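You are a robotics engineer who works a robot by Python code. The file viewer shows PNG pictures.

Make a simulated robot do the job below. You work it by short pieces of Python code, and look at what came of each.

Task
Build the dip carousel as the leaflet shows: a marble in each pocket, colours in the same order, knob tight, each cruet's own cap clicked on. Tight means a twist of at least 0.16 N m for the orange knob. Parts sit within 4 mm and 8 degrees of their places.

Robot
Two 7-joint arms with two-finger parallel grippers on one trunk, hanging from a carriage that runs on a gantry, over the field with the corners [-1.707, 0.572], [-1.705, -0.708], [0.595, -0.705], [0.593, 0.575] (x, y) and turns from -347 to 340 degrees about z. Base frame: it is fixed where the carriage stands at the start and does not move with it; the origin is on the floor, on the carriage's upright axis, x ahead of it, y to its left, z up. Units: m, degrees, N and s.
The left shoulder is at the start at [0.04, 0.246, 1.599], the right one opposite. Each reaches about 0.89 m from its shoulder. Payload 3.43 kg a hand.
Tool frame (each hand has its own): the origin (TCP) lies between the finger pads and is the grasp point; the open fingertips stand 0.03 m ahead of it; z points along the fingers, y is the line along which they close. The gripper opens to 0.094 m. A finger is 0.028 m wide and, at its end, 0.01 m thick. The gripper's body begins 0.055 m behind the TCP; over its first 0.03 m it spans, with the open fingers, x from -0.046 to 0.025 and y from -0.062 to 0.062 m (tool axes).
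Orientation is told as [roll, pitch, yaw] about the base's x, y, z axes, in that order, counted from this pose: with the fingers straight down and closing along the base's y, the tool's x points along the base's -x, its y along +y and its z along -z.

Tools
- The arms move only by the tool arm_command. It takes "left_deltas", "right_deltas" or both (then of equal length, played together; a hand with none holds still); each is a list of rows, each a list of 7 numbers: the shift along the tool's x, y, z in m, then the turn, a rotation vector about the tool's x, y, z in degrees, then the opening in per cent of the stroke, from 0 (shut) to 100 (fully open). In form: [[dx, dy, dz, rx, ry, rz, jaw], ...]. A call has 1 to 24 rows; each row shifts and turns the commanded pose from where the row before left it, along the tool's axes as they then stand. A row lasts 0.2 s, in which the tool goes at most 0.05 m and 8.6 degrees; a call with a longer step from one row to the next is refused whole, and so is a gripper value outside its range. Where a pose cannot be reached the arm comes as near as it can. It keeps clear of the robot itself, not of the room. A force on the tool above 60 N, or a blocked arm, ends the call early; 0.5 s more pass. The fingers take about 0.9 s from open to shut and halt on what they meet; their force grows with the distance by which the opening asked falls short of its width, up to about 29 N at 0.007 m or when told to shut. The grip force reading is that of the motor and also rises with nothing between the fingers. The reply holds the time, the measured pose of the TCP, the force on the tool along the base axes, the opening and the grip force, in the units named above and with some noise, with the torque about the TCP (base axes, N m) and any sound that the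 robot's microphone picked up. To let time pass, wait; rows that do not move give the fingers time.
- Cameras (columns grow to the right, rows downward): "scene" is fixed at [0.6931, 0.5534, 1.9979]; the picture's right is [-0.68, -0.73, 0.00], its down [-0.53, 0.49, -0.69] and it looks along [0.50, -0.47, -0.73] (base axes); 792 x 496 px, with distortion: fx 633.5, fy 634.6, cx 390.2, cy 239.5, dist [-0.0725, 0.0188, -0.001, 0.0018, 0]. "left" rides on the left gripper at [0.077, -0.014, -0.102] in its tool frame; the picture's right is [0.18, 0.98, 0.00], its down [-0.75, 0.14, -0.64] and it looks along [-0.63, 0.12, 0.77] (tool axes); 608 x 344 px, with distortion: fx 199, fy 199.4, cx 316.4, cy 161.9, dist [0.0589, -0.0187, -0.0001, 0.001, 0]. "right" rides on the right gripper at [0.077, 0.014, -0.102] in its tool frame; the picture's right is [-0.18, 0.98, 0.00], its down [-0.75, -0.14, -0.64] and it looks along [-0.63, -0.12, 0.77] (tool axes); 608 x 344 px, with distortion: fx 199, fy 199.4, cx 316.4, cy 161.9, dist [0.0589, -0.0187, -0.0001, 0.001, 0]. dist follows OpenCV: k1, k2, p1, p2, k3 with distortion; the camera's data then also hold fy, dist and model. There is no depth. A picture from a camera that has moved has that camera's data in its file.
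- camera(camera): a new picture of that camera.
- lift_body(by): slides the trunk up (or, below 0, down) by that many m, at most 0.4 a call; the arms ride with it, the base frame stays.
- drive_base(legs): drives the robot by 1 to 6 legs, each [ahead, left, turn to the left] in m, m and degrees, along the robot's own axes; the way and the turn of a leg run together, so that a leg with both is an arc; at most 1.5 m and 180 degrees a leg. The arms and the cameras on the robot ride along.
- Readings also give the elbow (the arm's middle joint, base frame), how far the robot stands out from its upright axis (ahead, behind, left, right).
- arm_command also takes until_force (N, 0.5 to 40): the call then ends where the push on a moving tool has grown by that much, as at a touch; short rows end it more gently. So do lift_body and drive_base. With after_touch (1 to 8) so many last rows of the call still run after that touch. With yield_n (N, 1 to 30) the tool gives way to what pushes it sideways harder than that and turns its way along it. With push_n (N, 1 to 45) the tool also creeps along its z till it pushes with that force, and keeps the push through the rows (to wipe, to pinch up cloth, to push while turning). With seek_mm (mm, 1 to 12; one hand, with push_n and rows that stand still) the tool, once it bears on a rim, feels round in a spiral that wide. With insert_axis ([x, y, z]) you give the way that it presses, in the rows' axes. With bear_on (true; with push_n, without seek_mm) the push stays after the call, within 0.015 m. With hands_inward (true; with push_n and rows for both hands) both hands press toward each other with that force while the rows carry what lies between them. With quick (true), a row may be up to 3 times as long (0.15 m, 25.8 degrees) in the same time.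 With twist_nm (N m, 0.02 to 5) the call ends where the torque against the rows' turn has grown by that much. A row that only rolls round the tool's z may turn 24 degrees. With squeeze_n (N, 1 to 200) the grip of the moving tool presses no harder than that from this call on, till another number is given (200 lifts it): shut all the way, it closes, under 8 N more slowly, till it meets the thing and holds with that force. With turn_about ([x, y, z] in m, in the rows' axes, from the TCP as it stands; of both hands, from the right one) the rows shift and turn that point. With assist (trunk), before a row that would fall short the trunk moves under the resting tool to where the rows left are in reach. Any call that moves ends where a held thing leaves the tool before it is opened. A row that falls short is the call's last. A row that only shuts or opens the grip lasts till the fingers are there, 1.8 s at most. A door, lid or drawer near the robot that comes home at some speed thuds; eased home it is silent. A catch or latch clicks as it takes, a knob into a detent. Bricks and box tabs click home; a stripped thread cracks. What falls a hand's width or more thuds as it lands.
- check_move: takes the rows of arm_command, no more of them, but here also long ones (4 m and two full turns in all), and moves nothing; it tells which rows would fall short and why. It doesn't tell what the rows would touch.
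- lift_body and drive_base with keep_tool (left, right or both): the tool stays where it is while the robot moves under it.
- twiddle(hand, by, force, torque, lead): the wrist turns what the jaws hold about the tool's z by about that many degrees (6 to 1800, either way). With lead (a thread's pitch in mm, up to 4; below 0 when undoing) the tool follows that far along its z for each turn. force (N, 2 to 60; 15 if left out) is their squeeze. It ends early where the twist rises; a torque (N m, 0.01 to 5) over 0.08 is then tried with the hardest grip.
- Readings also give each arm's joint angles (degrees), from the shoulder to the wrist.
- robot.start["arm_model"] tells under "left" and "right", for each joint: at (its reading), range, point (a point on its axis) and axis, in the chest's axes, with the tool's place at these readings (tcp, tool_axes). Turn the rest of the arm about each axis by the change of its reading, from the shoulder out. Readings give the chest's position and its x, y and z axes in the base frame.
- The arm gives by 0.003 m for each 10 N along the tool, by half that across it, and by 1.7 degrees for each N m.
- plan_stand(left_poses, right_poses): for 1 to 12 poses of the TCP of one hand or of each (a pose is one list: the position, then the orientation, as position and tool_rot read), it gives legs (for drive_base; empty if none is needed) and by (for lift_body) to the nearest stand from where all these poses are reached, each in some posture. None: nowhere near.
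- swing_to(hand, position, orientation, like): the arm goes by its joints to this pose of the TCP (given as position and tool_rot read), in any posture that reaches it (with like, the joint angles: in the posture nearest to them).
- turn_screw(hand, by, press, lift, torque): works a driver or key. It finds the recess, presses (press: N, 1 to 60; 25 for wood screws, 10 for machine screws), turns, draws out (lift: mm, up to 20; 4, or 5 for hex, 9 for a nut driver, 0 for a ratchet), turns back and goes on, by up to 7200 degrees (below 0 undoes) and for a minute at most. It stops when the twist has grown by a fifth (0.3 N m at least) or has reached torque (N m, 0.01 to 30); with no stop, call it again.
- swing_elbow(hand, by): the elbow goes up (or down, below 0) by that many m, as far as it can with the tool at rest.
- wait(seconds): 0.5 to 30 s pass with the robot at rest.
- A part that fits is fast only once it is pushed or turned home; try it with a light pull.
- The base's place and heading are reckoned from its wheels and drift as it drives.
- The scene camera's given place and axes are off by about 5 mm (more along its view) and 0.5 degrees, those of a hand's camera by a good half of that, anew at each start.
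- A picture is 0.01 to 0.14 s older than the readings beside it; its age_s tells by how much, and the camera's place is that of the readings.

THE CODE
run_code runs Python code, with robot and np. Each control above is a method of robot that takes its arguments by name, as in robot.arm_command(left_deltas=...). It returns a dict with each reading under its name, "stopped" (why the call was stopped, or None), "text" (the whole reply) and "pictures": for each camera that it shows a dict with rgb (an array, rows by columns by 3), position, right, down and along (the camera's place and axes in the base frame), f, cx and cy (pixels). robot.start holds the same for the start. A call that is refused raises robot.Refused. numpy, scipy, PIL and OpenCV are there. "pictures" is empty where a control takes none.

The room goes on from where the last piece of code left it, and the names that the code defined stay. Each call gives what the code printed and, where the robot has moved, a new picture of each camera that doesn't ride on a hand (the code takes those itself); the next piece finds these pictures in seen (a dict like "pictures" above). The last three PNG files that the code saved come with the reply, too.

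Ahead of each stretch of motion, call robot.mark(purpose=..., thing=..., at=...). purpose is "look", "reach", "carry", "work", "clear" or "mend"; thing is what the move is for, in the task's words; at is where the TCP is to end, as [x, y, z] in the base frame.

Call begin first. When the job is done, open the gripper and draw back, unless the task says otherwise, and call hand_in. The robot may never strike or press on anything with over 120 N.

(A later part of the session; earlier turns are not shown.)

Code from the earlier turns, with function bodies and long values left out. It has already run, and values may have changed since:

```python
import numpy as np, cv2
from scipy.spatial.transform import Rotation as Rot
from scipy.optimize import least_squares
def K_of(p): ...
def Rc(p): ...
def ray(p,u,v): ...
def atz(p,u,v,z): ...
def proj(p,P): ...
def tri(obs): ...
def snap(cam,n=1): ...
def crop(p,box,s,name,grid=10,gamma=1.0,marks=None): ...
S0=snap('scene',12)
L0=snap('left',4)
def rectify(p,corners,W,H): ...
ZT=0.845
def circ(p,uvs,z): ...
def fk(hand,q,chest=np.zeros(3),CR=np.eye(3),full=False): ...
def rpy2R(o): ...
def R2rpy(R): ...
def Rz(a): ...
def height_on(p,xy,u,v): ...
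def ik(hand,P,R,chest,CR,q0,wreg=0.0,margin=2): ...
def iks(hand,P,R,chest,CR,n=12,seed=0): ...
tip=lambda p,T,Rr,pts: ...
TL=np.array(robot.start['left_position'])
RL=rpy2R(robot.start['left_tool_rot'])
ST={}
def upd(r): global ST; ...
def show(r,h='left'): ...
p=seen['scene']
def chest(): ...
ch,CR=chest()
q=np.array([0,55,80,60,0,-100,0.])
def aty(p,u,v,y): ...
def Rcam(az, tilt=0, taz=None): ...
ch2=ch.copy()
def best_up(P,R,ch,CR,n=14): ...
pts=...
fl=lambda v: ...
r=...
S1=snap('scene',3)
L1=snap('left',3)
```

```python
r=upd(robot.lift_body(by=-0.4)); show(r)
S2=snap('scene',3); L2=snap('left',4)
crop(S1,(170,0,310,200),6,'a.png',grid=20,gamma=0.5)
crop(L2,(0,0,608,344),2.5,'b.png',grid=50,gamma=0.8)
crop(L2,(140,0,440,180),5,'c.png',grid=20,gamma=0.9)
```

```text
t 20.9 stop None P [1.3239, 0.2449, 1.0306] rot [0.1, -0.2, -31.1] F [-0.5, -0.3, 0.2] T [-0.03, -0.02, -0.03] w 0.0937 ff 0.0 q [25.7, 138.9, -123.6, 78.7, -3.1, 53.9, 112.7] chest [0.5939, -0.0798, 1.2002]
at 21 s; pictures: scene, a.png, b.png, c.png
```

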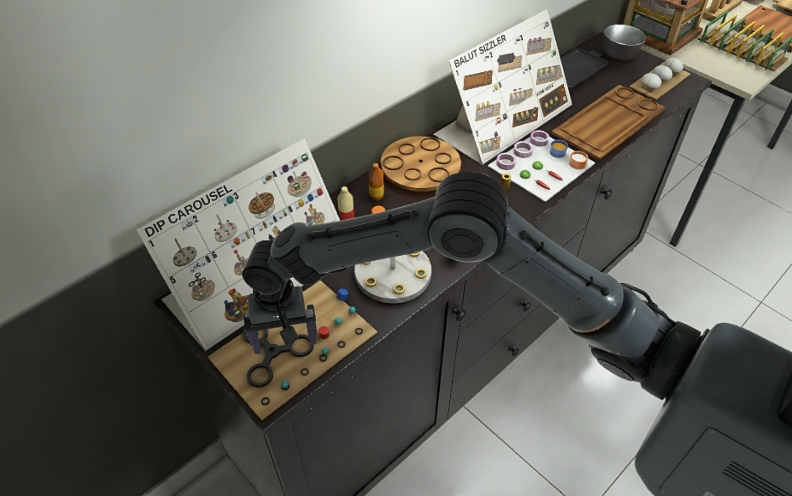

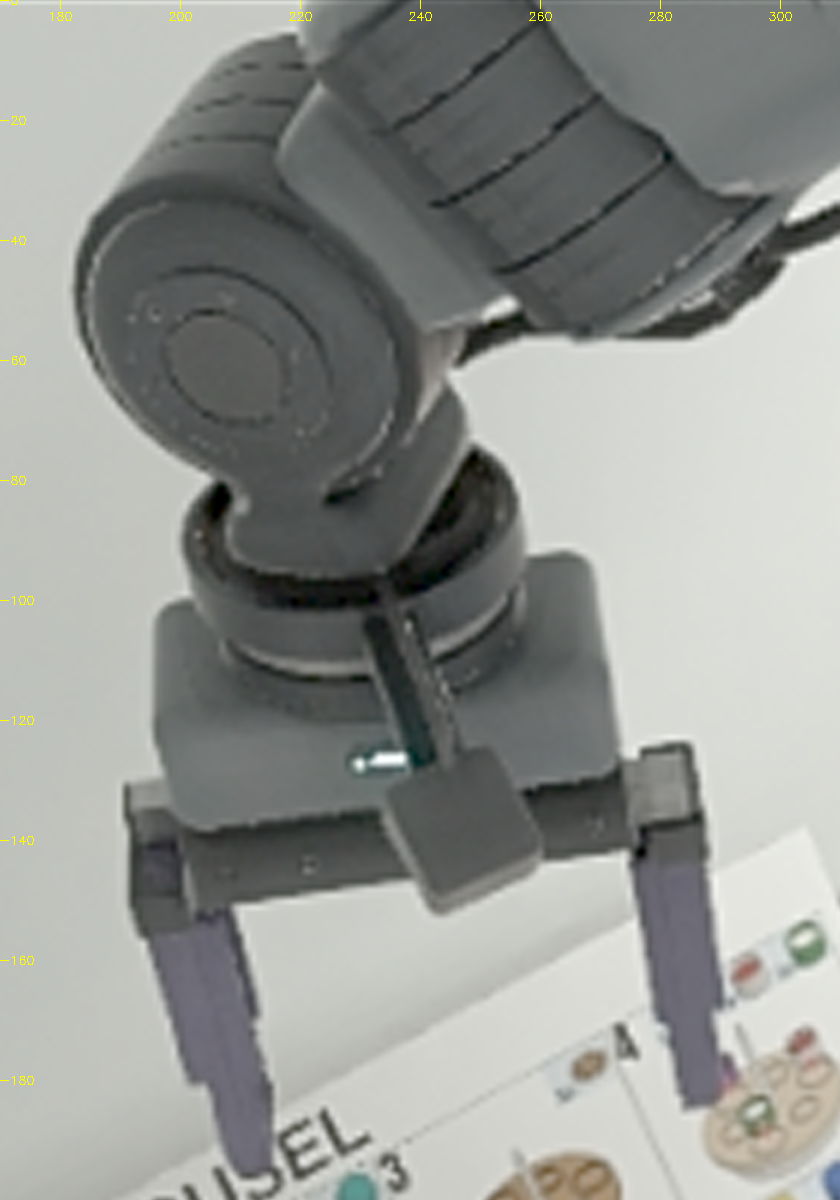

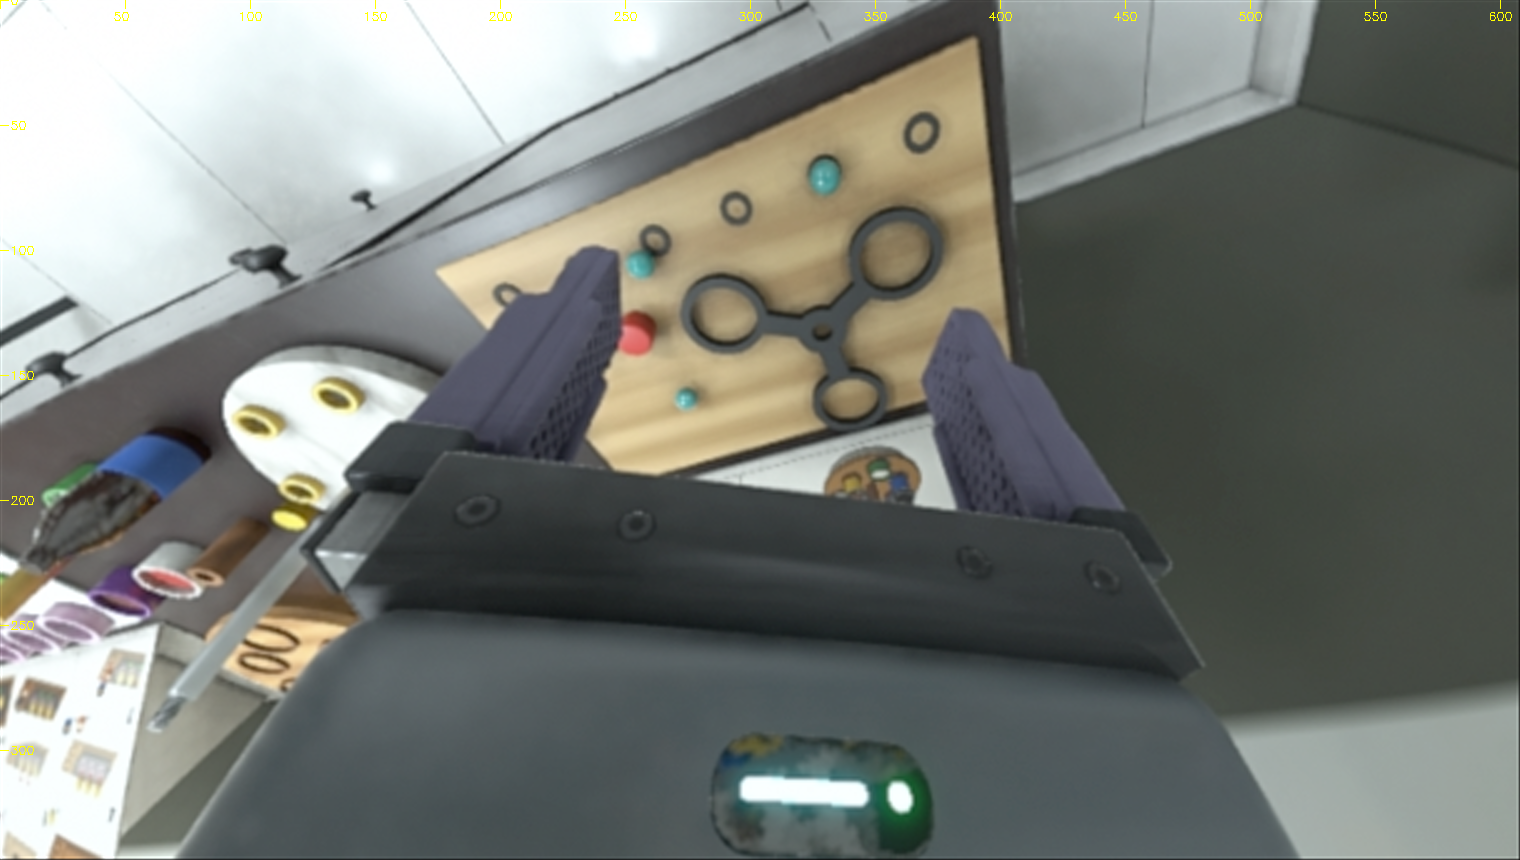

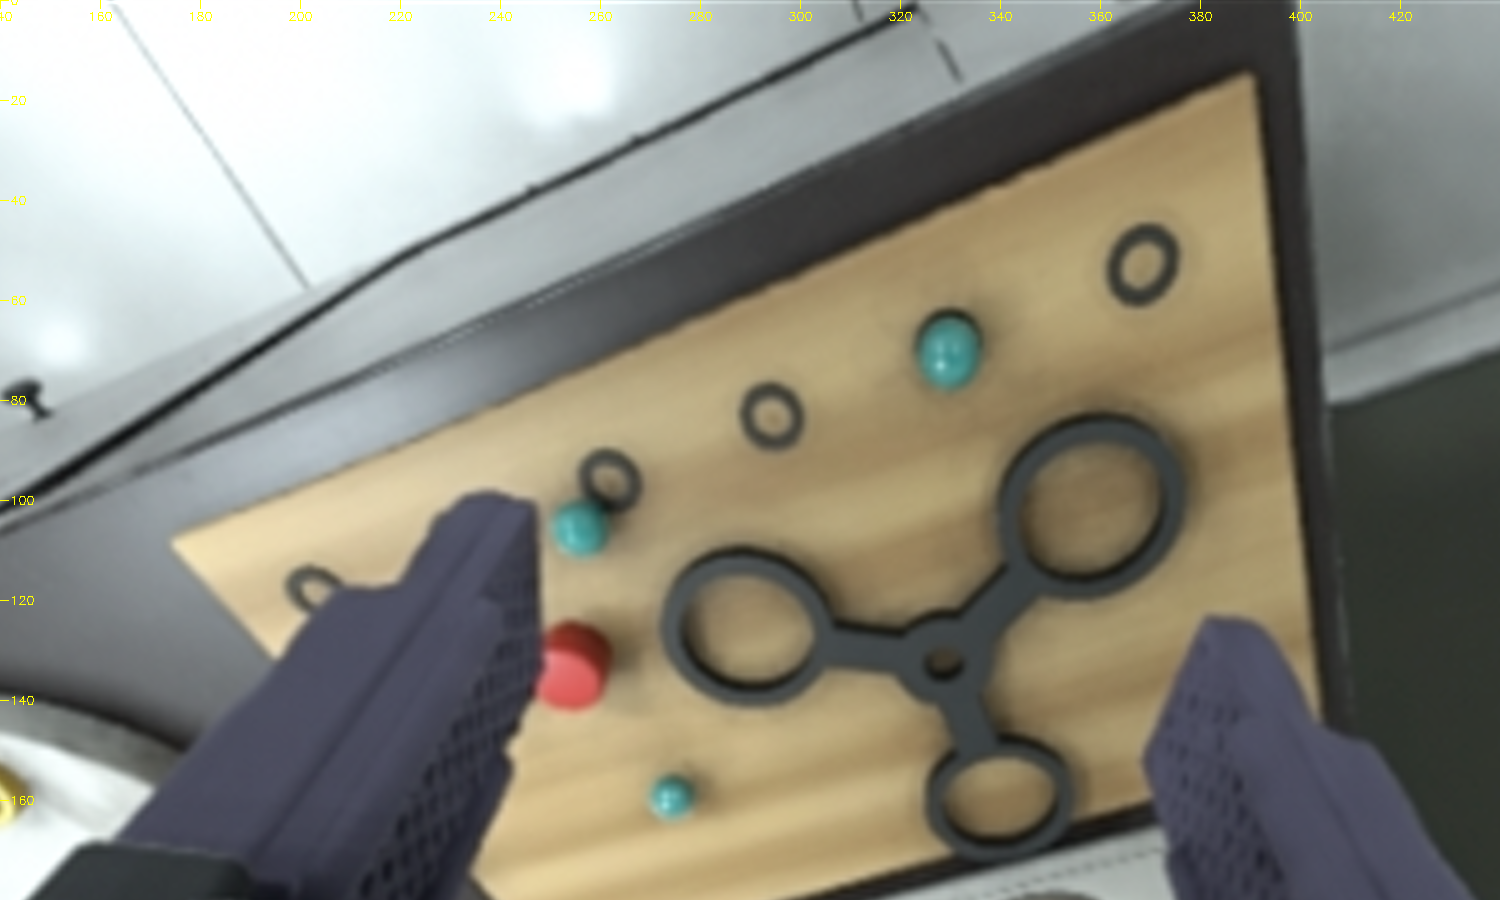

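```python
def feat(p,kind):
    a=p['rgb'].astype(float);R,G,B=a[...,0],a[...,1],a[...,2];s=R+G+B+30
    if kind=='teal': return ((G+B)/2-R)/s*3
    if kind=='dark': return -(R+G)/2/255
    if kind=='yellow': return ((R+G)/2-B)/s*3
    if kind=='red': return (R-(G+B)/2)/s*3
    if kind=='blue': return (B-(G+R)/2)/s*3
def cen(p,u,v,rad,kind,fill=True):
    f=feat(p,kind); s=6
    for it in range(2):
        x0,y0=u-rad,v-rad; n=int(2*rad*s)
        g=cv2.warpAffine(f.astype(np.float32),np.array([[s,0,-x0*s],[0,s,-y0*s]],float),(n,n),flags=cv2.INTER_CUBIC,borderMode=cv2.BORDER_REPLICATE)
        bg=np.median(np.r_[g[0],g[-1],g[:,0],g[:,-1]]); hi=np.percentile(g,97 if kind!='teal' else 92)
        m=(g>bg+(hi-bg)*0.5).astype(np.uint8)
        cs,_=cv2.findContours(m,cv2.RETR_EXTERNAL,cv2.CHAIN_APPROX_NONE)
        c=max(cs,key=lambda c:cv2.contourArea(c)+ (1e6 if cv2.pointPolygonTest(cv2.convexHull(c),(n/2,n/2),False)>0 else 0))
        h=cv2.convexHull(c); M=cv2.moments(h)
        u,v=x0+M['m10']/M['m00']/s,y0+M['m01']/M['m00']/s
    return u,v,np.sqrt(M['m00']/np.pi)/s
VIEWS={'S0':S0,'L1':L1,'L2':L2}
OBS=[]
def add(view,name,u,v,rad=None,kind=None,sig=0.4):
    if kind: 
        u2,v2,rr=cen(VIEWS[view],u,v,rad,kind); print(view,name,round(u2,2),round(v2,2),round(rr,2),'moved',round(np.hypot(u2-u,v2-v),1)); u,v=u2,v2
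    OBS[:]=[o for o in OBS if not(o[0]==view and o[1]==name)]; OBS.append((view,name,u,v,sig))
for n,u,v in [('m1',305.7,317),('m2',337.7,320.5),('m3',352,309.3),('m4',325,350.3),('m5',284.4,384),('m6',406.5,228.3)]: add('S0',n,u,v,6,'teal')
for n,u,v in [('o1',265,400.5),('o3',304.2,371.3),('o5',341,344),('o6',358.7,330.8)]: add('S0',n,u,v,7,'dark')
for n,u,v in [('p29',365,259),('p-90',413.6,251),('p-151',420.4,272.7),('p149',398.7,288.2),('p89',370.4,281)]: add('S0',n,u,v,8,'yellow')
for n,u,v in [('m1',293.6,81),('m2',272.5,69),('m3',261,74),('m4',287,45.6),('m5',322,26)]: add('L1',n,u,v,6,'teal')
for n,u,v in [('o1',339.4,17.2),('o3',305.6,33),('o5',274.4,47.6),('o6',259.4,54.2)]: add('L1',n,u,v,6,'dark')
for n,u,v in [('p-151',205,84.5),('p149',223.5,77),('p89',243,91.6),('p-90',208.5,104)]: add('L1',n,u,v,7,'yellow')
for n,u,v in [('m1',274.3,159.2),('m4',256,105.6),('m5',329.7,70.5)]: add('L2',n,u,v,10,'teal')
for n,u,v in [('o1',368.6,53),('o3',294.4,83)]: add('L2',n,u,v,12,'dark')
for n,u,v in [('p-151',103,169),('p149',134.5,158),('p-90',120.5,196)]: add('L2',n,u,v,14 if n!='p-90' else 9,'yellow')
add('S0','c1',261.5,420.7);add('S0','c2',377.6,331.3);add('L2','c1',390.8,13.8);add('L2','c2',173.6,108.2)
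add('S0','posttop',392.3,215.5);add('L2','posttop',63,288.7,sig=1)
crop(L1,(140,0,380,130),6,'a.png',marks=[o[2:4] for o in OBS if o[0]=='L1'])
crop(L2,(0,120,200,310),7,'b.png',marks=[o[2:4] for o in OBS if o[0]=='L2'])
```

```text
S0 m1 305.62 317.21 3.23 moved 0.2
S0 m2 337.7 320.41 3.31 moved 0.1
S0 m3 352.43 308.95 3.78 moved 0.6
S0 m4 324.87 350.53 3.56 moved 0.3
S0 m5 284.57 384.34 3.87 moved 0.4
S0 m6 406.51 228.29 3.67 moved 0.0
S0 o1 264.93 400.77 4.24 moved 0.3
S0 o3 304.04 371.39 4.04 moved 0.2
S0 o5 340.81 343.9 3.97 moved 0.2
S0 o6 358.42 330.91 3.89 moved 0.3
S0 p29 364.92 259.82 4.86 moved 0.8
S0 p-90 413.77 250.65 3.26 moved 0.4
S0 p-151 420.31 273.62 4.86 moved 0.9
S0 p149 398.53 289.15 4.93 moved 1.0
S0 p89 370.45 280.36 3.69 moved 0.6
L1 m1 293.39 80.64 2.74 moved 0.4
L1 m2 272.35 68.82 2.77 moved 0.2
L1 m3 260.07 74.72 3.01 moved 1.2
L1 m4 286.8 45.19 3.06 moved 0.5
L1 m5 322.03 25.58 3.27 moved 0.4
L1 o1 339.42 17.22 3.82 moved 0.0
L1 o3 305.72 33.53 3.68 moved 0.5
L1 o5 274.4 47.69 3.55 moved 0.1
L1 o6 259.65 54.23 3.42 moved 0.2
L1 p-151 204.86 84.09 4.28 moved 0.4
L1 p149 223.22 76.75 4.31 moved 0.4
L1 p89 243.47 91.26 4.19 moved 0.6
L1 p-90 208.69 104.38 3.99 moved 0.4
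L2 m1 274.27 159.44 4.29 moved 0.2
L2 m4 256.23 105.37 5.53 moved 0.3
L2 m5 329.77 70.36 6.67 moved 0.2
L2 o1 368.56 52.91 7.76 moved 0.1
L2 o3 294.48 83.42 6.84 moved 0.4
L2 p-151 103.59 168.4 7.25 moved 0.8
L2 p149 135.56 157.67 7.5 moved 1.1
L2 p-90 119.26 196.5 3.01 moved 1.3
at 21 s; pictures: a.png, b.png
```

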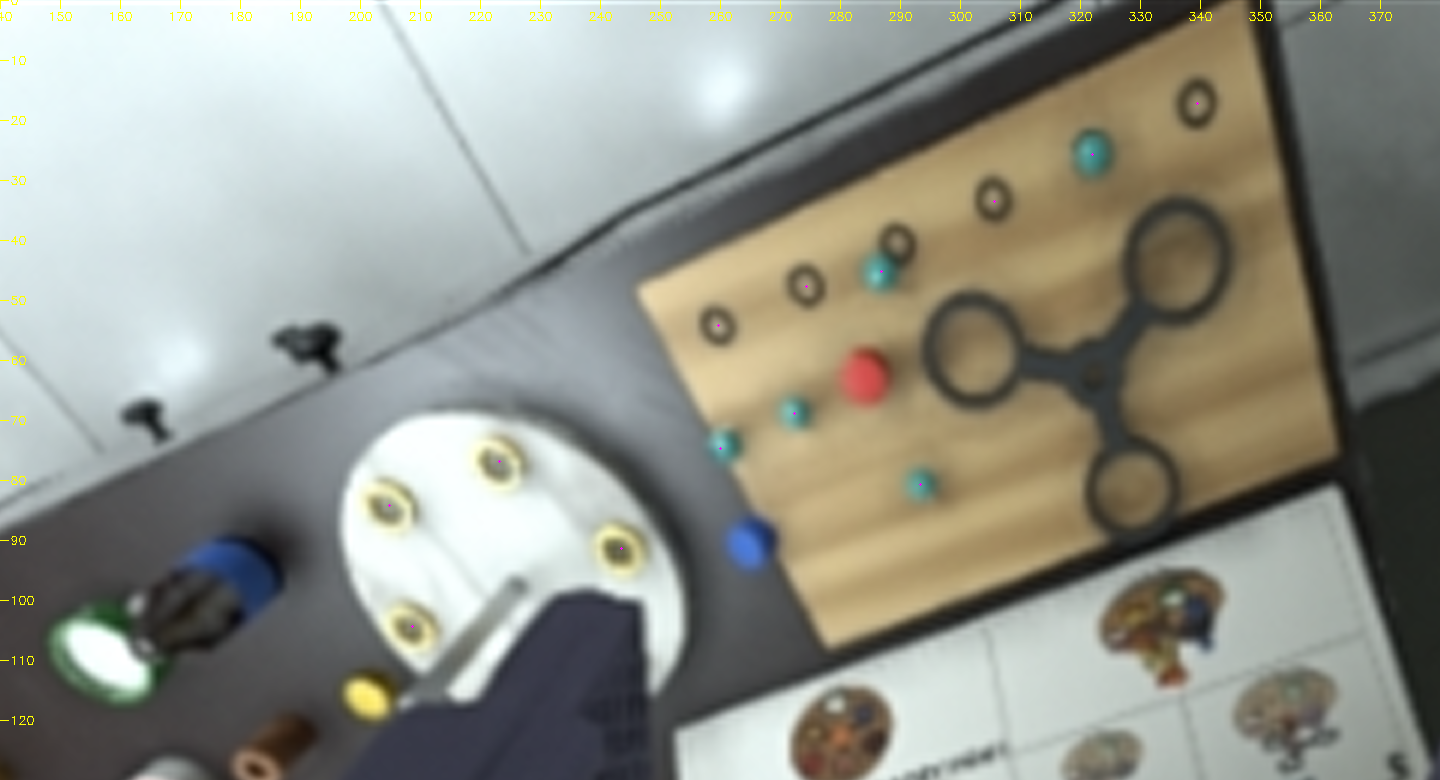

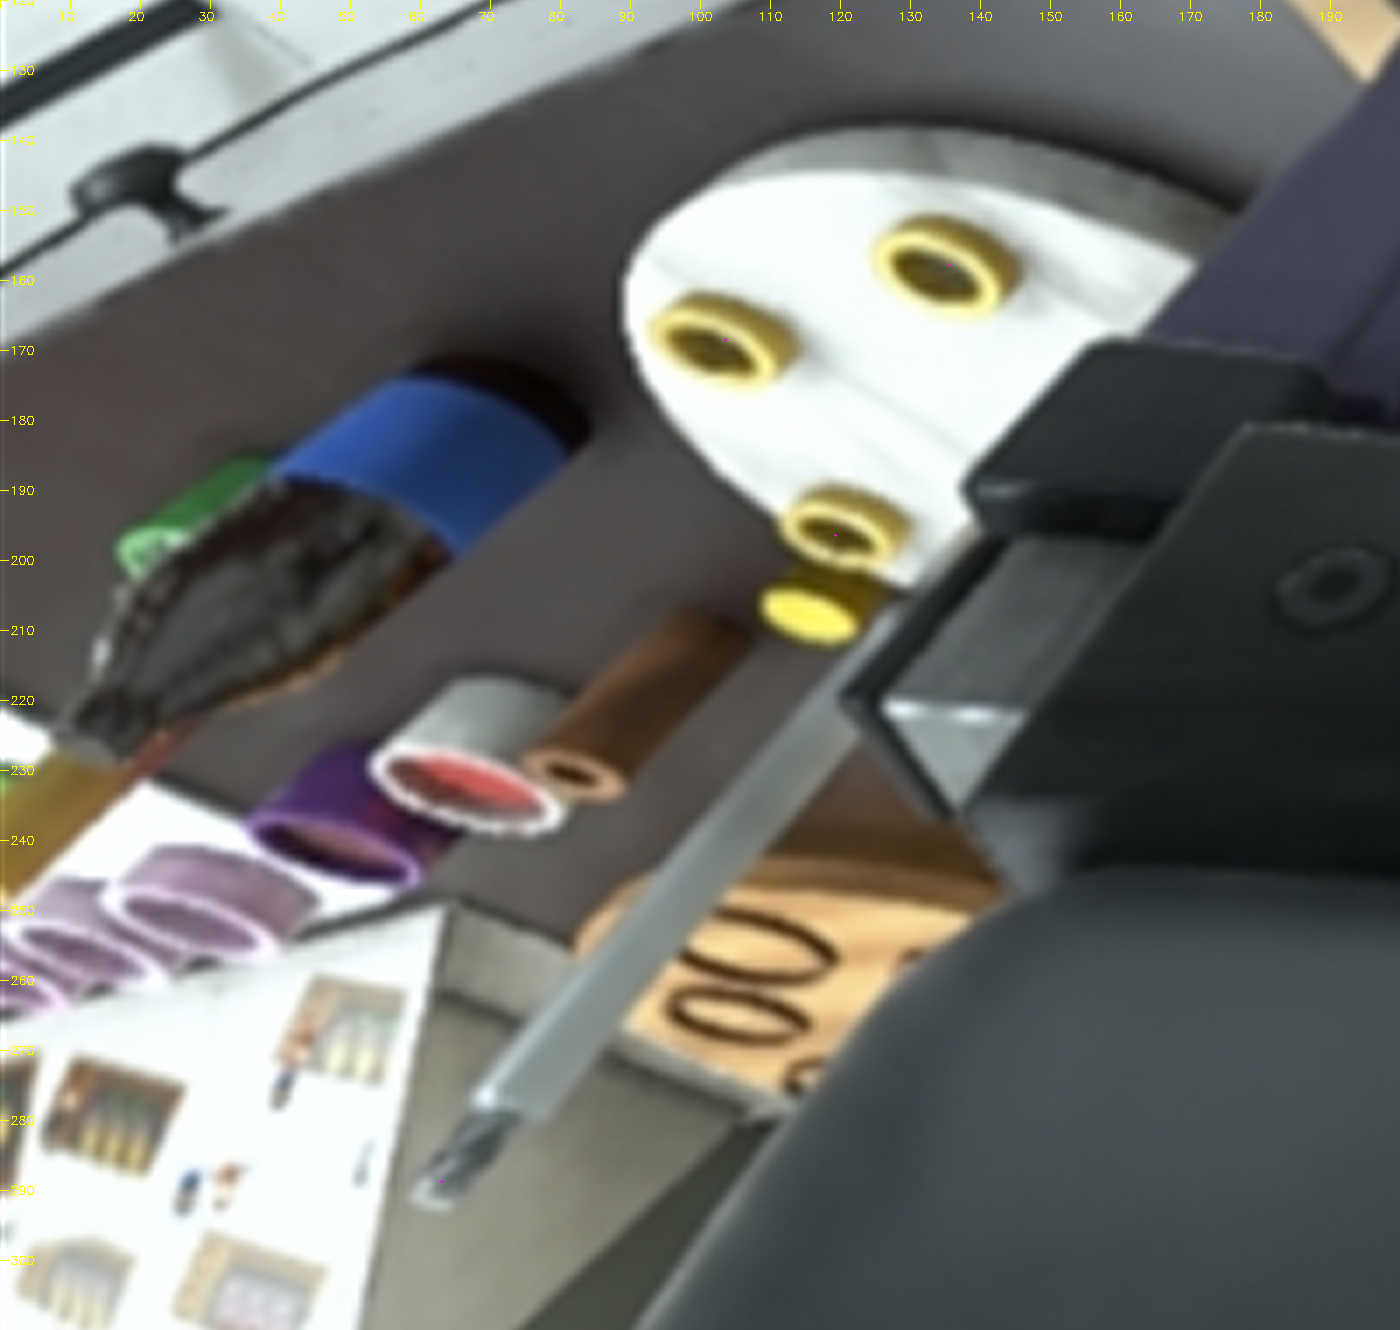

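```python
for n,u,v in [('p149',134.3,158.9),('p-151',102.3,169.3),('p-90',119.6,196.6)]: add('L2',n,u,v)
for n,u,v in [('p29',365,258.7),('p-90',413.6,250.7),('p-151',420.4,272.5),('p149',398.6,288),('p89',370.4,280.6),('p-31',386.7,244.5)]: add('S0',n,u,v)
for n,u,v in [('p-151',204.5,84.3),('p149',223,77),('p89',243.3,91.7),('p-90',208.3,104.8)]: add('L1',n,u,v)
add('L1','m3',260.6,74.2);add('S0','m3',352.1,309.2);add('S0','m5',284.5,383.9);add('L2','posttop',61.8,290.6,sig=1)
add('L2','brown',81.7,230.8);add('S0','brown',441.3,210.6);add('L1','brown',182.5,127.6)
add('L2','white',66.5,232.5);add('S0','white',463,196.5)
add('L2','yelcap',115.7,208);add('S0','yelcap',423.2,234.7)
add('L2','plA',108,255.3);add('S0','plA',438.3,174.3);add('L2','plb',105.4,264.8);add('S0','plb',442.6,157.9)
add('L2','spider',328.7,132.3);add('S0','spider',271.5,349.2)
CAL={'hand':np.zeros(6),'scene':np.zeros(6)}
def corr(p,d):
    R=Rc(p); R2=Rot.from_rotvec(d[3:]).as_matrix()@R; q=dict(p)
    q['position']=np.array(p['position'])+R.T@d[:3]; q['right'],q['down'],q['along']=R2; return q
def C(p): return corr(p,CAL['scene'] if p['f']>400 else CAL['hand'])
def fastproj(p,X):
    Y=(np.atleast_2d(X)-p['position'])@np.array([p['right'],p['down'],p['along']]).T; x=Y[:,0]/Y[:,2];y=Y[:,1]/Y[:,2];k1,k2,p1,p2,k3=p['dist'];r2=x*x+y*y;g=1+k1*r2+k2*r2*r2
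    return np.c_[p['f']*(x*g+2*p1*x*y+p2*(r2+2*x*x))+p['cx'],p['fy']*(y*g+p1*(r2+2*y*y)+2*p2*x*y)+p['cy']]
# nominal hand camera in the tool frame
TCAM=dict(L0); TCAM['position']=RL.T@(L0['position']-TL)
for k in('right','down','along'): TCAM[k]=RL.T@L0[k]
TCAM['position']=np.array([0.077,-0.014,-0.102])
print(RL.T@(L0['position']-TL),TCAM['right'],TCAM['down'],TCAM['along'])
TIPS=np.array([(247.5,100.5),(249,136),(381.5,123.5),(368.5,152.5)])
PT={}
def ba(verbose=True,epoch=None):
    names=sorted({o[1] for o in OBS if sum(x[1]==o[1] for x in OBS)>1}); vs=sorted({o[0] for o in OBS if o[0][0]=='L'})
    ob=[o for o in OBS if o[1] in names]
    X0=np.array([PT[n] if n in PT else tri([(VIEWS[o[0]],o[2],o[3]) for o in ob if o[1]==n])[0] for n in names])
    grp={v:([names.index(o[1]) for o in ob if o[0]==v],np.array([o[2:4] for o in ob if o[0]==v]),np.array([o[4] for o in ob if o[0]==v])) for v in {o[0] for o in ob}}
    def f(x):
        h=x[:6];s=x[6:12];g=x[12:14];dv=x[14:14+6*len(vs)].reshape(-1,6);X=x[14+6*len(vs):].reshape(-1,3); res=[]
        for v,(ii,uv,sg) in grp.items():
            p=corr(VIEWS[v],s) if v[0]=='S' else corr(VIEWS[v],h+dv[vs.index(v)])
            res.append(((fastproj(p,X[ii])-uv)/sg[:,None]).ravel())
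        T=np.array([[.014+g[1],-.047-g[0],.03],[-.014-g[1],-.047-g[0],.03],[.014+g[1],.047+g[0],.03],[-.014-g[1],.047+g[0],.03]])
        res.append(((fastproj(corr(TCAM,h),T)-TIPS)/0.8).ravel())
        res+= [h[:3]/.002,h[3:]/np.radians(.3),s[:3]/.012,s[3:]/np.radians(1.0),g/.001,(dv[:,:3]/.0004).ravel(),(dv[:,3:]/np.radians(.07)).ravel()]
        return np.concatenate(res)
    s=least_squares(f,np.r_[CAL['hand'],CAL['scene'],0,0,np.zeros(6*len(vs)),X0.ravel()],loss='soft_l1',f_scale=1.5,x_scale=1e-3)
    CAL['hand']=s.x[:6];CAL['scene']=s.x[6:12]
    for n,X in zip(names,s.x[14+6*len(vs):].reshape(-1,3)): PT[n]=X
    print('hand',s.x[:3]*1000,np.degrees(s.x[3:6]),'scene',s.x[6:9]*1000,np.degrees(s.x[9:12]),'g',s.x[12:14],'rms',np.sqrt(np.mean(s.fun**2)))
    if verbose:
        for n in names: print(n,PT[n],[(o[0],tuple((fastproj(C(VIEWS[o[0]]),PT[n])[0]-o[2:4]).round(1).tolist())) for o in ob if o[1]==n])
ba()
```

```text
[ 0.077  -0.0126 -0.1003] [0.1799 0.9836 0.0001] [-0.7549  0.1381 -0.6412] [-0.6307  0.1153  0.7674]
hand [ 1.4203 -0.6047  0.8727] [ 0.1267 -0.1247 -0.1524] scene [-0.1145  0.1785  3.8006] [ 0.2749  0.3232 -0.2099] g [ 0.001  -0.0001] rms 0.3695801575657582
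brown [ 1.4394 -0.3024  0.8961] [('L2', (-0.6, -0.4)), ('S0', (-0.1, 0.1)), ('L1', (0.5, 0.8))]
c1 [1.3022 0.346  0.8508] [('S0', (-0.4, -0.1)), ('L2', (-0.2, -0.1))]
c2 [1.304  0.0342 0.8507] [('S0', (-0.0, -0.2)), ('L2', (-0.2, -0.3))]
m1 [1.4336 0.1307 0.8628] [('S0', (0.1, -0.1)), ('L1', (0.1, 0.0)), ('L2', (-0.1, -0.1))]
m2 [1.3792 0.0839 0.8614] [('S0', (0.0, -0.0)), ('L1', (0.2, 0.1))]
m3 [1.3801 0.0416 0.8628] [('L1', (0.1, 0.1)), ('S0', (0.0, -0.0))]
m4 [1.3376 0.1539 0.8618] [('S0', (-0.0, -0.1)), ('L1', (-0.1, 0.1)), ('L2', (-0.0, -0.2))]
m5 [1.3299 0.2655 0.8633] [('L1', (0.0, -0.0)), ('L2', (-0.0, 0.1)), ('S0', (0.1, 0.1))]
o1 [1.3305 0.3156 0.8549] [('S0', (0.0, 0.0)), ('L1', (0.1, -0.1)), ('L2', (-0.1, 0.1))]
o3 [1.3315 0.2153 0.8535] [('S0', (0.1, 0.1)), ('L1', (-0.2, -0.1)), ('L2', (0.0, 0.0))]
o5 [1.3319 0.1155 0.8535] [('S0', (-0.0, 0.0)), ('L1', (0.1, 0.1))]
o6 [1.3318 0.0654 0.853 ] [('S0', (0.0, -0.0)), ('L1', (0.1, 0.1))]
p-151 [ 1.3443 -0.1366  0.875 ] [('L2', (-0.4, -0.2)), ('S0', (0.1, 0.1)), ('L1', (0.4, 0.3))]
p-90 [ 1.4029 -0.1716  0.8765] [('L2', (-0.3, -0.1)), ('S0', (0.1, 0.0)), ('L1', (0.2, 0.1))]
p149 [ 1.3454 -0.0678  0.8762] [('L2', (-0.4, -0.3)), ('S0', (-0.1, 0.0)), ('L1', (0.1, 0.3))]
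p89 [ 1.4053 -0.0359  0.8757] [('S0', (-0.0, 0.0)), ('L1', (0.1, 0.2))]
plA [ 1.5596 -0.4161  0.8722] [('L2', (-0.6, -0.6)), ('S0', (-0.4, -0.3))]
plb [ 1.5963 -0.4725  0.8736] [('L2', (-0.4, -0.1)), ('S0', (0.1, 0.1))]
posttop [ 1.404  -0.104   1.0393] [('S0', (-0.0, -0.0)), ('L2', (-0.6, -0.3))]
spider [1.4132 0.2368 0.8668] [('L2', (-0.0, 0.2)), ('S0', (0.3, 0.3))]
white [ 1.4518 -0.3988  0.873 ] [('L2', (-0.4, 0.0)), ('S0', (0.2, 0.2))]
yelcap [ 1.4333 -0.2345  0.8633] [('L2', (-0.4, -0.2)), ('S0', (-0.0, -0.0))]
at 21 s; pictures: none, as the robot has not moved
```

```python
def now(h='left'): return np.array(ST[h+'_position'],float),rpy2R(ST[h+'_tool_rot'])
acc=[]
for i in range(6):
    r=robot.camera(camera='left'); p=r['pictures']['left']
    if 'left_position' in r: upd(r)
    T,Rr=now(); acc.append(np.r_[Rr.T@(p['position']-T),Rr.T@p['along'],T])
print(list(r.keys())); print(np.array(acc))
SC=C(S0); LC=C(L2)
print('spider rings')
for uv,uv2 in [((259.5,374.8),(358.3,100.7)),((300.6,344.5),(289.6,125.3)),((255,332.2),(339.8,160.2))]: print(tri([(SC,*uv),(LC,*uv2)]))
print('redcap',tri([(SC,323.5,330),(LC,254,136)]))
for k,(u,v,h) in pts.items(): print(k,np.round(atz(SC,u,v,ZT+h),4))
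for n,u,v in [('p29',365,258.7),('p-90',413.6,250.7),('p-151',420.4,272.5),('p149',398.6,288),('p89',370.4,280.6),('p-31',386.7,244.5)]: print(n,atz(SC,u,v,.876))
print('marble r',6.67/199*np.linalg.norm(PT['m5']-LC['position'])*np.dot(ray(LC,329.8,70.4),LC['along'])**1.5, 4.29/199*np.dot(PT['m1']-LC['position'],LC['along']))
```

```text
['stopped', 'text', 'taken', 'pictures']
[[ 0.076  -0.0125 -0.1015 -0.6294  0.1199  0.7678  1.3239  0.2449  1.0306]
 [ 0.076  -0.0125 -0.1015 -0.6294  0.1199  0.7678  1.3239  0.2449  1.0306]
 [ 0.076  -0.0125 -0.1015 -0.6294  0.1199  0.7678  1.3239  0.2449  1.0306]
 [ 0.076  -0.0125 -0.1015 -0.6294  0.1199  0.7678  1.3239  0.2449  1.0306]
 [ 0.076  -0.0125 -0.1015 -0.6294  0.1199  0.7678  1.3239  0.2449  1.0306]
 [ 0.076  -0.0125 -0.1015 -0.6294  0.1199  0.7678  1.3239  0.2449  1.0306]]
spider rings
(array([1.3816, 0.2908, 0.8636]), [array([0.2, 0.1]), array([0.2, 0.3])])
(array([1.3792, 0.1861, 0.8702]), [array([-0.2,  0.3]), array([-0.5,  0.3])])
(array([1.4769, 0.2365, 0.8621]), [array([-0. ,  0.1]), array([-0.1,  0.2])])
redcap (array([1.3814, 0.1225, 0.8603]), [array([-0., -0.]), array([ 0. , -0.1])])
Traceback (most recent call last):
  File "code15", line 13, in <module>
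    for k,(u,v,h) in pts.items(): print(k,np.round(atz(SC,u,v,ZT+h),4))
                     ^^^^^^^^^
AttributeError: 'numpy.ndarray' object has no attribute 'items'. Did you mean: 'item'?
at 21 s; pictures: none, as the robot has not moved
```

```python
TCAM['position']=np.array([0.0765,-0.0126,-0.101]); ba(False)
SC=C(S0); LC=C(L2)
PX={'platter':(420.5,160.5,.027),'m6':(406.5,228.3,.009),
'redcap':(323.5,330,.026),'bluecap':(342.5,291,.02),'yelcap':(423.2,234.7,.02),'knob':(378,210.5,.035),'brown':(441.3,210.7,.05),'brass':(506,175.7,.075),
'purple':(482.2,180,.03),'white':(463,196.7,.03),'green':(476.7,224,.03),'cr_red':(345.8,218.5,0),'cr_yel':(376.3,195,0),'cr_blue':(452.7,253,0),
'leafL':(205,351.5,0),'leafR':(353,250.5,0),'leaf2L':(482.3,164.3,0),'back':(154,302,0),'front':(262,430,0)}
POS={k:atz(SC,u,v,ZT+h) for k,(u,v,h) in PX.items()}
for k in POS: print(k,POS[k])
PK={}
for n,u,v in [('p29',365,258.7),('p-90',413.6,250.7),('p-151',420.4,272.5),('p149',398.6,288),('p89',370.4,280.6),('p-31',386.7,244.5)]: PK[n]=atz(SC,u,v,.876); print(n,PK[n])
print('marble r',6.67/199*np.dot(PT['m5']-LC['position'],LC['along'])*np.dot(ray(LC,329.8,70.4),LC['along'])**.5, 4.29/199*np.dot(PT['m1']-LC['position'],LC['along']))
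for n in('m1','m2','m3','m4','m5','o1','spider'): print(n,PT[n])

from scipy.spatial.transform import Slerp
JAW=[100.]
def W(P=None,R=None,w=None,r=0.03,v=None): return dict(P=None if P is None else np.array(P,float),R=R,w=w,r=r,v=v)
def plan(wps,vmax=0.042,wmax=8.0,start=None,ease=True):
    P0,R0=start if start is not None else now()
    Ps=[P0];Rs=[R0];Js=[JAW[0]];rs=[0];vs=[]
    for w in wps:
        Ps.append(Ps[-1] if w['P'] is None else w['P']);Rs.append(Rs[-1] if w['R'] is None else w['R']);Js.append(Js[-1] if w['w'] is None else w['w']/0.094*100);rs.append(w['r']);vs.append(w['v'] or vmax)
    n=len(wps);Ps=np.array(Ps);L=np.linalg.norm(np.diff(Ps,axis=0),axis=1)
    u=np.linspace(0,n,n*400+1); seg=np.minimum(u.astype(int),n-1); fr=u-seg
    D=Ps[seg]+(Ps[seg+1]-Ps[seg])*fr[:,None]
    for i in range(1,n):
        if rs[i]>0 and L[i-1]>1e-4 and L[i]>1e-4:
            a=min(rs[i]/L[i-1],.5);b=min(rs[i]/L[i],.5);A=Ps[i]+(Ps[i-1]-Ps[i])*a;B=Ps[i]+(Ps[i+1]-Ps[i])*b
            m=(u>=i-a)&(u<=i+b);t=np.where(u[m]<i,(u[m]-(i-a))/a*.5,.5+(u[m]-i)/b*.5)[:,None]
            D[m]=(1-t)**2*A+2*t*(1-t)*Ps[i]+t*t*B
    sl=Slerp(np.arange(n+1),Rot.from_matrix(Rs)); RR=sl(u)
    dp=np.linalg.norm(np.diff(D,axis=0),axis=1);da=np.degrees((RR[:-1].inv()*RR[1:]).magnitude())
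    c=np.r_[0,np.cumsum(np.maximum(dp/np.array(vs)[seg[:-1]],da/wmax)+1e-9)]
    T=c[-1]; e=1.0 if ease and T>1.5 else 0.0; N=max(1,int(np.ceil(T+e)))
    wts=np.ones(N)
    if e and N>=3: wts[0]=.6;wts[-1]=.4
    s=np.cumsum(wts)/wts.sum()*T; uu=np.interp(s,c,u); uu[-1]=n
    Pp=np.stack([np.interp(uu,u,D[:,k]) for k in range(3)],1);Rp=sl(uu).as_matrix();Jp=np.interp(uu,np.arange(n+1),Js)
    rows=[];p,R=P0,R0
    for a,b,j in zip(Pp,Rp,Jp):
        rows.append(fl(np.r_[R.T@(a-p),np.degrees(Rot.from_matrix(R.T@b).as_rotvec()),np.clip(j,0,100)]));p,R=a,b
    return rows,list(zip(Pp,Rp))
def run(rows,quiet=False,**kw):
    k=int(np.ceil(len(rows)/24)); m=int(np.ceil(len(rows)/k))
    for i in range(0,len(rows),m):
        r=upd(robot.arm_command(left_deltas=rows[i:i+m],**kw)); JAW[0]=rows[i:i+m][-1][6]
        if not quiet or r['stopped']: show(r)
        if r['stopped']: break
    return r
def chk(rows):
    rr=rows
    while len(rr)>24:
        out=[]
        for i in range(0,len(rr),2):
            a=rr[i]
            if i+1<len(rr):
                b=rr[i+1];Ra=Rot.from_rotvec(np.radians(a[3:6]))
                a=fl(np.r_[np.array(a[:3])+Ra.apply(b[:3]),np.degrees((Ra*Rot.from_rotvec(np.radians(b[3:6]))).as_rotvec()),b[6]])
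            out.append(a)
        rr=out
    return robot.check_move(left_deltas=rr)['text']
def go(wps,vmax=0.042,wmax=8.0,quiet=False,check=True,**kw):
    rows,_=plan(wps,vmax,wmax)
    if check:
        t=chk(rows)
        if 'short' in t and 'no row' not in t.lower(): raise Exception(t)
    return run(rows,quiet,**kw)
def grip(w=0.0,n=None,**kw):
    if n: kw['squeeze_n']=n
    return run([[0,0,0,0,0,0,w/0.094*100]],**kw)
rows,_=plan([W([1.3299,.2655,.93],Rcam(27),0.032)])
print(len(rows),chk(rows))
```

```text
hand [ 0.2336 -0.676   0.5584] [ 0.1248 -0.0925 -0.1624] scene [0.2837 0.1138 3.8093] [ 0.2656  0.281  -0.216 ] g [ 0.0007 -0.0001] rms 0.35900028138239354
platter [ 1.631  -0.4234  0.872 ]
m6 [ 1.4829 -0.2275  0.854 ]
redcap [1.3742 0.1253 0.871 ]
bluecap [1.4321 0.0237 0.865 ]
yelcap [ 1.4313 -0.2348  0.865 ]
knob [ 1.5591 -0.2008  0.88  ]
brown [ 1.4391 -0.3047  0.895 ]
brass [ 1.3975 -0.4991  0.92  ]
purple [ 1.4591 -0.4835  0.875 ]
white [ 1.4501 -0.3984  0.875 ]
green [ 1.3598 -0.3502  0.875 ]
cr_red [ 1.6213 -0.1444  0.845 ]
cr_yel [ 1.6331 -0.2607  0.845 ]
cr_blue [ 1.3515 -0.2576  0.845 ]
leafL [1.5206 0.3393 0.845 ]
leafR [ 1.5244 -0.0857  0.845 ]
leaf2L [ 1.5232 -0.5612  0.845 ]
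back [1.7182 0.3552 0.845 ]
front [1.287  0.3542 0.845 ]
p29 [ 1.4629 -0.0722  0.876 ]
p-90 [ 1.4026 -0.1734  0.876 ]
p-151 [ 1.3435 -0.1374  0.876 ]
p149 [ 1.3447 -0.0693  0.876 ]
p89 [ 1.4045 -0.0372  0.876 ]
p-31 [ 1.4613 -0.1403  0.876 ]
marble r 0.008090552580751599 0.0074652139574559245
m1 [1.4328 0.1295 0.863 ]
m2 [1.3784 0.0828 0.8617]
m3 [1.3792 0.0404 0.863 ]
m4 [1.3369 0.1528 0.8621]
m5 [1.3292 0.2644 0.8636]
o1 [1.3298 0.3145 0.8551]
spider [1.4124 0.2356 0.8671]
17 every row is in reach
at 21 s; pictures: scene
```

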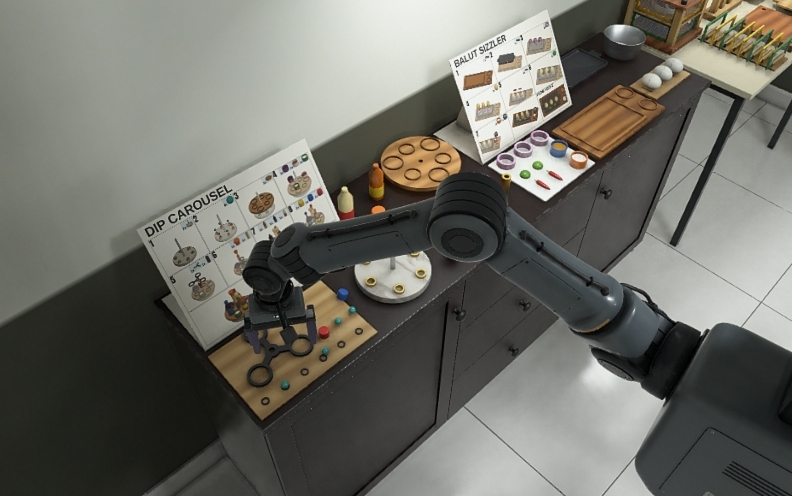

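```python
robot.mark(purpose='reach',thing='marble',at=[1.329,0.264,0.888])
go([W([1.3292,.2644,.925],Rcam(163),0.032)])
L3=snap('left',3);VIEWS['L3']=L3
T,Rr=now();print(Rr.T@(L3['position']-T))
names=['m1','m4','m5','o1','o3','spider','c1']
uv=fastproj(C(L3),np.array([PT[n] for n in names]));print(dict(zip(names,uv.round(1).tolist())))
crop(L3,(130,0,520,230),4,'a.png',grid=20,marks=uv)
```

```text
t 22.2 stop None P [1.33, 0.2648, 0.9226] rot [-0.1, 0.2, -16.8] F [0.2, -0.2, 0.2] T [0.0, 0.04, -0.07] w 0.0323 ff 0.1 q [42.2, 130.3, -132.4, 71.7, -9.8, 46.8, 121.0] chest [0.5939, -0.0797, 1.2002]
  >> ["left joints allow a turn about the tool's z of: [320.0, -100.0]"]
[ 0.0763 -0.0146 -0.1003]
{'m1': [214.9, 200.8], 'm4': [194.3, 130.7], 'm5': [315.1, 111.8], 'o1': [372.5, 101.9], 'o3': [260.7, 114.1], 'spider': [298.0, 184.6], 'c1': [414.6, 59.8]}
at 22 s; pictures: scene, a.png
```

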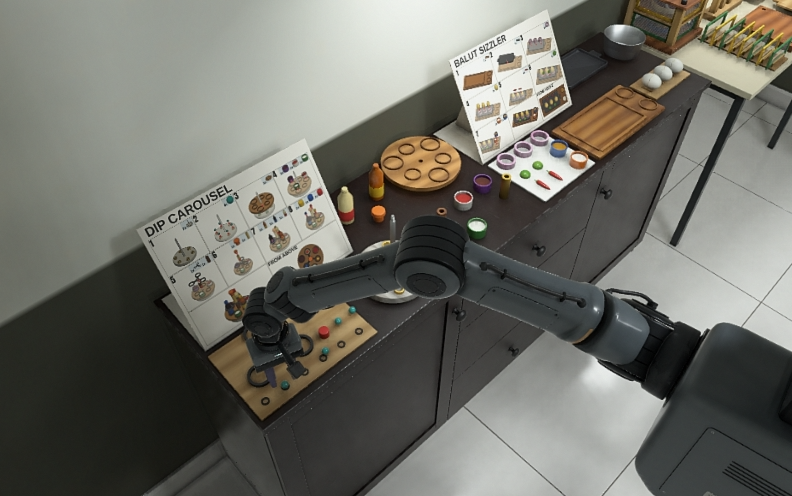

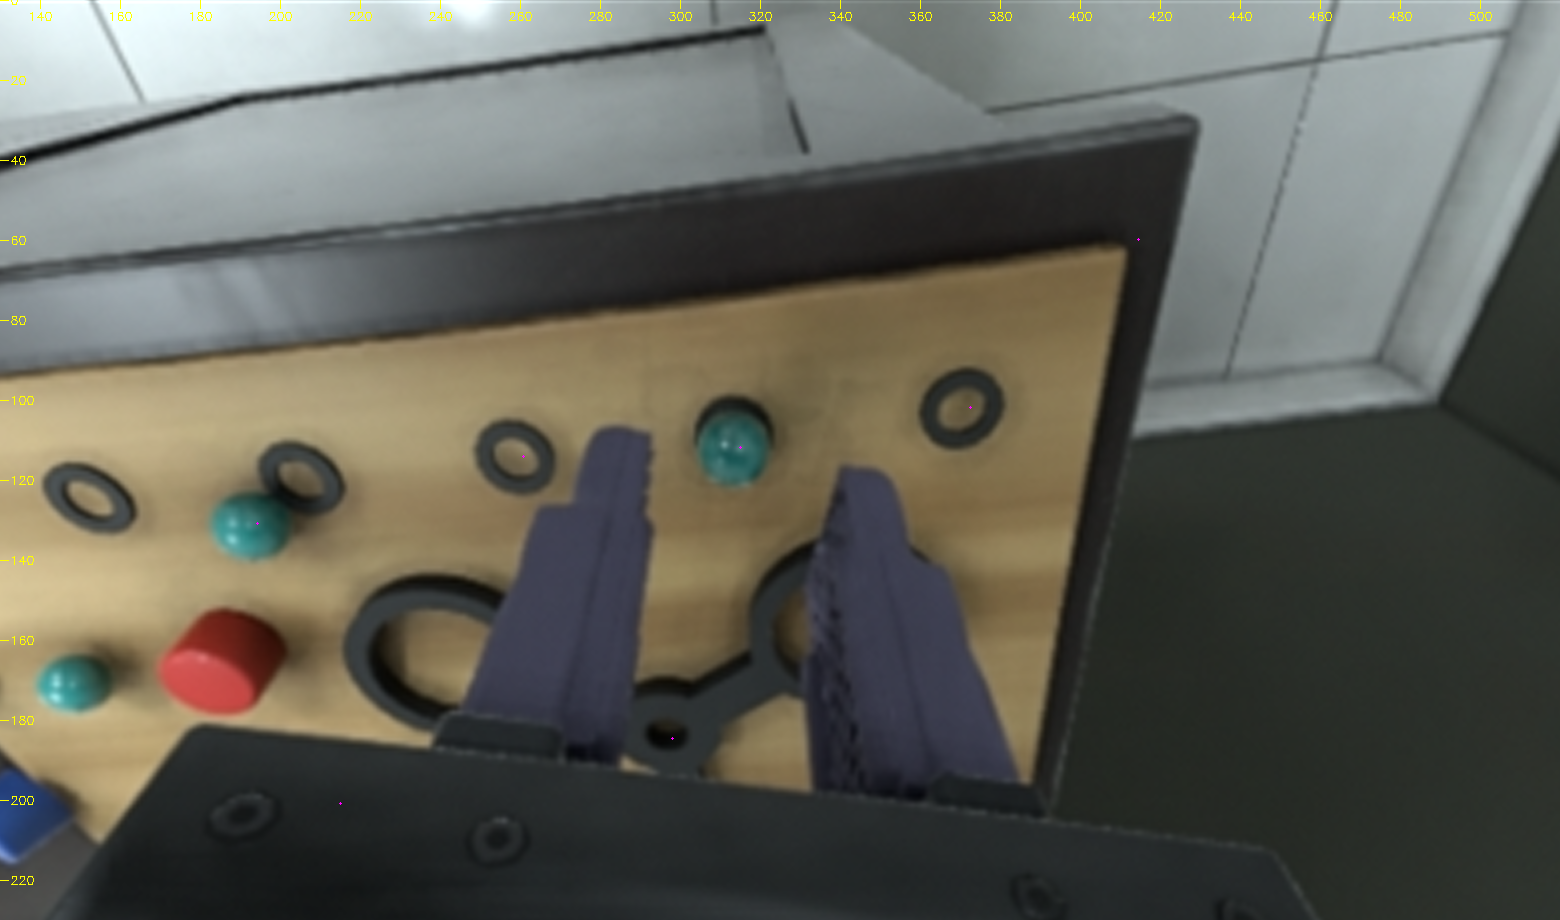

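```python
for nm,p in (('L0',L0),('L1',L1),('L2',L2),('L3',L3)): print(nm,p['position'],p['right'],p['along'],p['age_s'])
for n,u,v in [('m2',148.5,170.7),('m4',192.7,131.3),('m5',313.4,112.3)]: add('L3',n,u,v,14,'teal')
for n,u,v in [('o1',370.5,102),('o3',258.6,114),('o5',152.2,124.3)]: add('L3',n,u,v,15,'dark')
add('L3','c1',411.8,61.2);add('L3','spider',296.6,183.3)
ba()
```

```text
L0 [0.4018 0.1214 1.1816] [-0.1816  0.9833 -0.0001] [ 0.6305  0.1164 -0.7674] 0.016
L1 [1.2512 0.2735 1.5314] [0.3518 0.936  0.0019] [ 0.6043 -0.2255 -0.7641] 0.021
L2 [1.252  0.2735 1.1318] [0.3491 0.9371 0.0027] [ 0.6038 -0.2227 -0.7654] 0.044
L3 [1.2531 0.273  1.0232] [0.1073 0.9943 0.0004] [ 0.6354 -0.0683 -0.7692] 0.034
L3 m2 147.93 171.03 7.57 moved 0.7
L3 m4 192.96 131.02 8.97 moved 0.4
L3 m5 313.32 111.71 9.02 moved 0.6
L3 o1 370.34 101.95 10.33 moved 0.2
L3 o3 259.13 114.32 9.89 moved 0.6
L3 o5 152.62 124.46 9.83 moved 0.5
hand [ 0.5932 -1.0044  1.1829] [ 0.2243  0.0248 -0.1117] scene [ 0.7838 -0.8855  1.8427] [ 0.2531  0.2763 -0.1403] g [ 0.0005 -0.0002] rms 0.389832121179301
brown [ 1.4382 -0.3042  0.8983] [('L2', (-1.3, -0.1)), ('S0', (-0.1, 0.1)), ('L1', (0.4, 0.7))]
c1 [1.3028 0.3438 0.849 ] [('S0', (-0.5, -0.2)), ('L2', (-1.0, 0.8)), ('L3', (0.7, -0.6))]
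c2 [1.3037 0.0315 0.8508] [('S0', (-0.0, -0.2)), ('L2', (-0.6, -0.1))]
m1 [1.4333 0.1282 0.863 ] [('S0', (0.1, -0.2)), ('L1', (0.2, -0.1)), ('L2', (-0.5, 0.1))]
m2 [1.3789 0.0816 0.8619] [('S0', (0.0, -0.1)), ('L1', (0.3, 0.0)), ('L3', (0.4, -0.1))]
m3 [1.3797 0.039  0.8629] [('L1', (0.2, 0.0)), ('S0', (0.0, -0.0))]
m4 [1.3376 0.1514 0.8613] [('S0', (-0.0, -0.2)), ('L1', (0.0, 0.0)), ('L2', (-0.5, 0.1)), ('L3', (0.4, -0.1))]
m5 [1.3302 0.2631 0.8612] [('L1', (0.2, -0.1)), ('L2', (-0.6, 0.3)), ('S0', (0.1, 0.2)), ('L3', (0.5, -0.0))]
o1 [1.3308 0.3133 0.8529] [('S0', (0.0, 0.1)), ('L1', (0.2, -0.1)), ('L2', (-0.8, 0.4)), ('L3', (0.6, -0.1))]
o3 [1.3316 0.2127 0.8525] [('S0', (0.1, 0.0)), ('L1', (-0.1, -0.1)), ('L2', (-0.5, 0.3)), ('L3', (0.5, -0.1))]
o5 [1.3313 0.113  0.8538] [('S0', (0.0, -0.0)), ('L1', (0.1, -0.1)), ('L3', (0.4, -0.1))]
o6 [1.3315 0.0628 0.8528] [('S0', (0.0, -0.0)), ('L1', (0.1, 0.1))]
p-151 [ 1.3436 -0.139   0.8762] [('L2', (-1.0, 0.1)), ('S0', (0.1, 0.1)), ('L1', (0.3, 0.2))]
p-90 [ 1.402  -0.1738  0.8781] [('L2', (-0.9, 0.2)), ('S0', (0.0, 0.0)), ('L1', (0.2, 0.0))]
p149 [ 1.3448 -0.0702  0.877 ] [('L2', (-0.9, -0.0)), ('S0', (-0.1, 0.0)), ('L1', (0.1, 0.2))]
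p89 [ 1.4048 -0.0383  0.8764] [('S0', (-0.0, 0.0)), ('L1', (0.1, 0.1))]
plA [ 1.5578 -0.4172  0.8754] [('L2', (-1.2, -0.2)), ('S0', (-0.4, -0.3))]
plb [ 1.5942 -0.4733  0.8771] [('L2', (-1.0, 0.3)), ('S0', (0.1, 0.1))]
posttop [ 1.4035 -0.1063  1.0404] [('S0', (-0.0, -0.0)), ('L2', (-1.2, 0.2))]
spider [1.4166 0.2333 0.8607] [('L2', (-0.6, 0.4)), ('S0', (0.2, 0.4)), ('L3', (0.4, -0.1))]
white [ 1.4504 -0.4004  0.8758] [('L2', (-1.0, 0.4)), ('S0', (0.2, 0.3))]
yelcap [ 1.4323 -0.2365  0.8653] [('L2', (-1.0, 0.0)), ('S0', (-0.0, -0.1))]
at 22 s; pictures: none, as the robot has not moved
```

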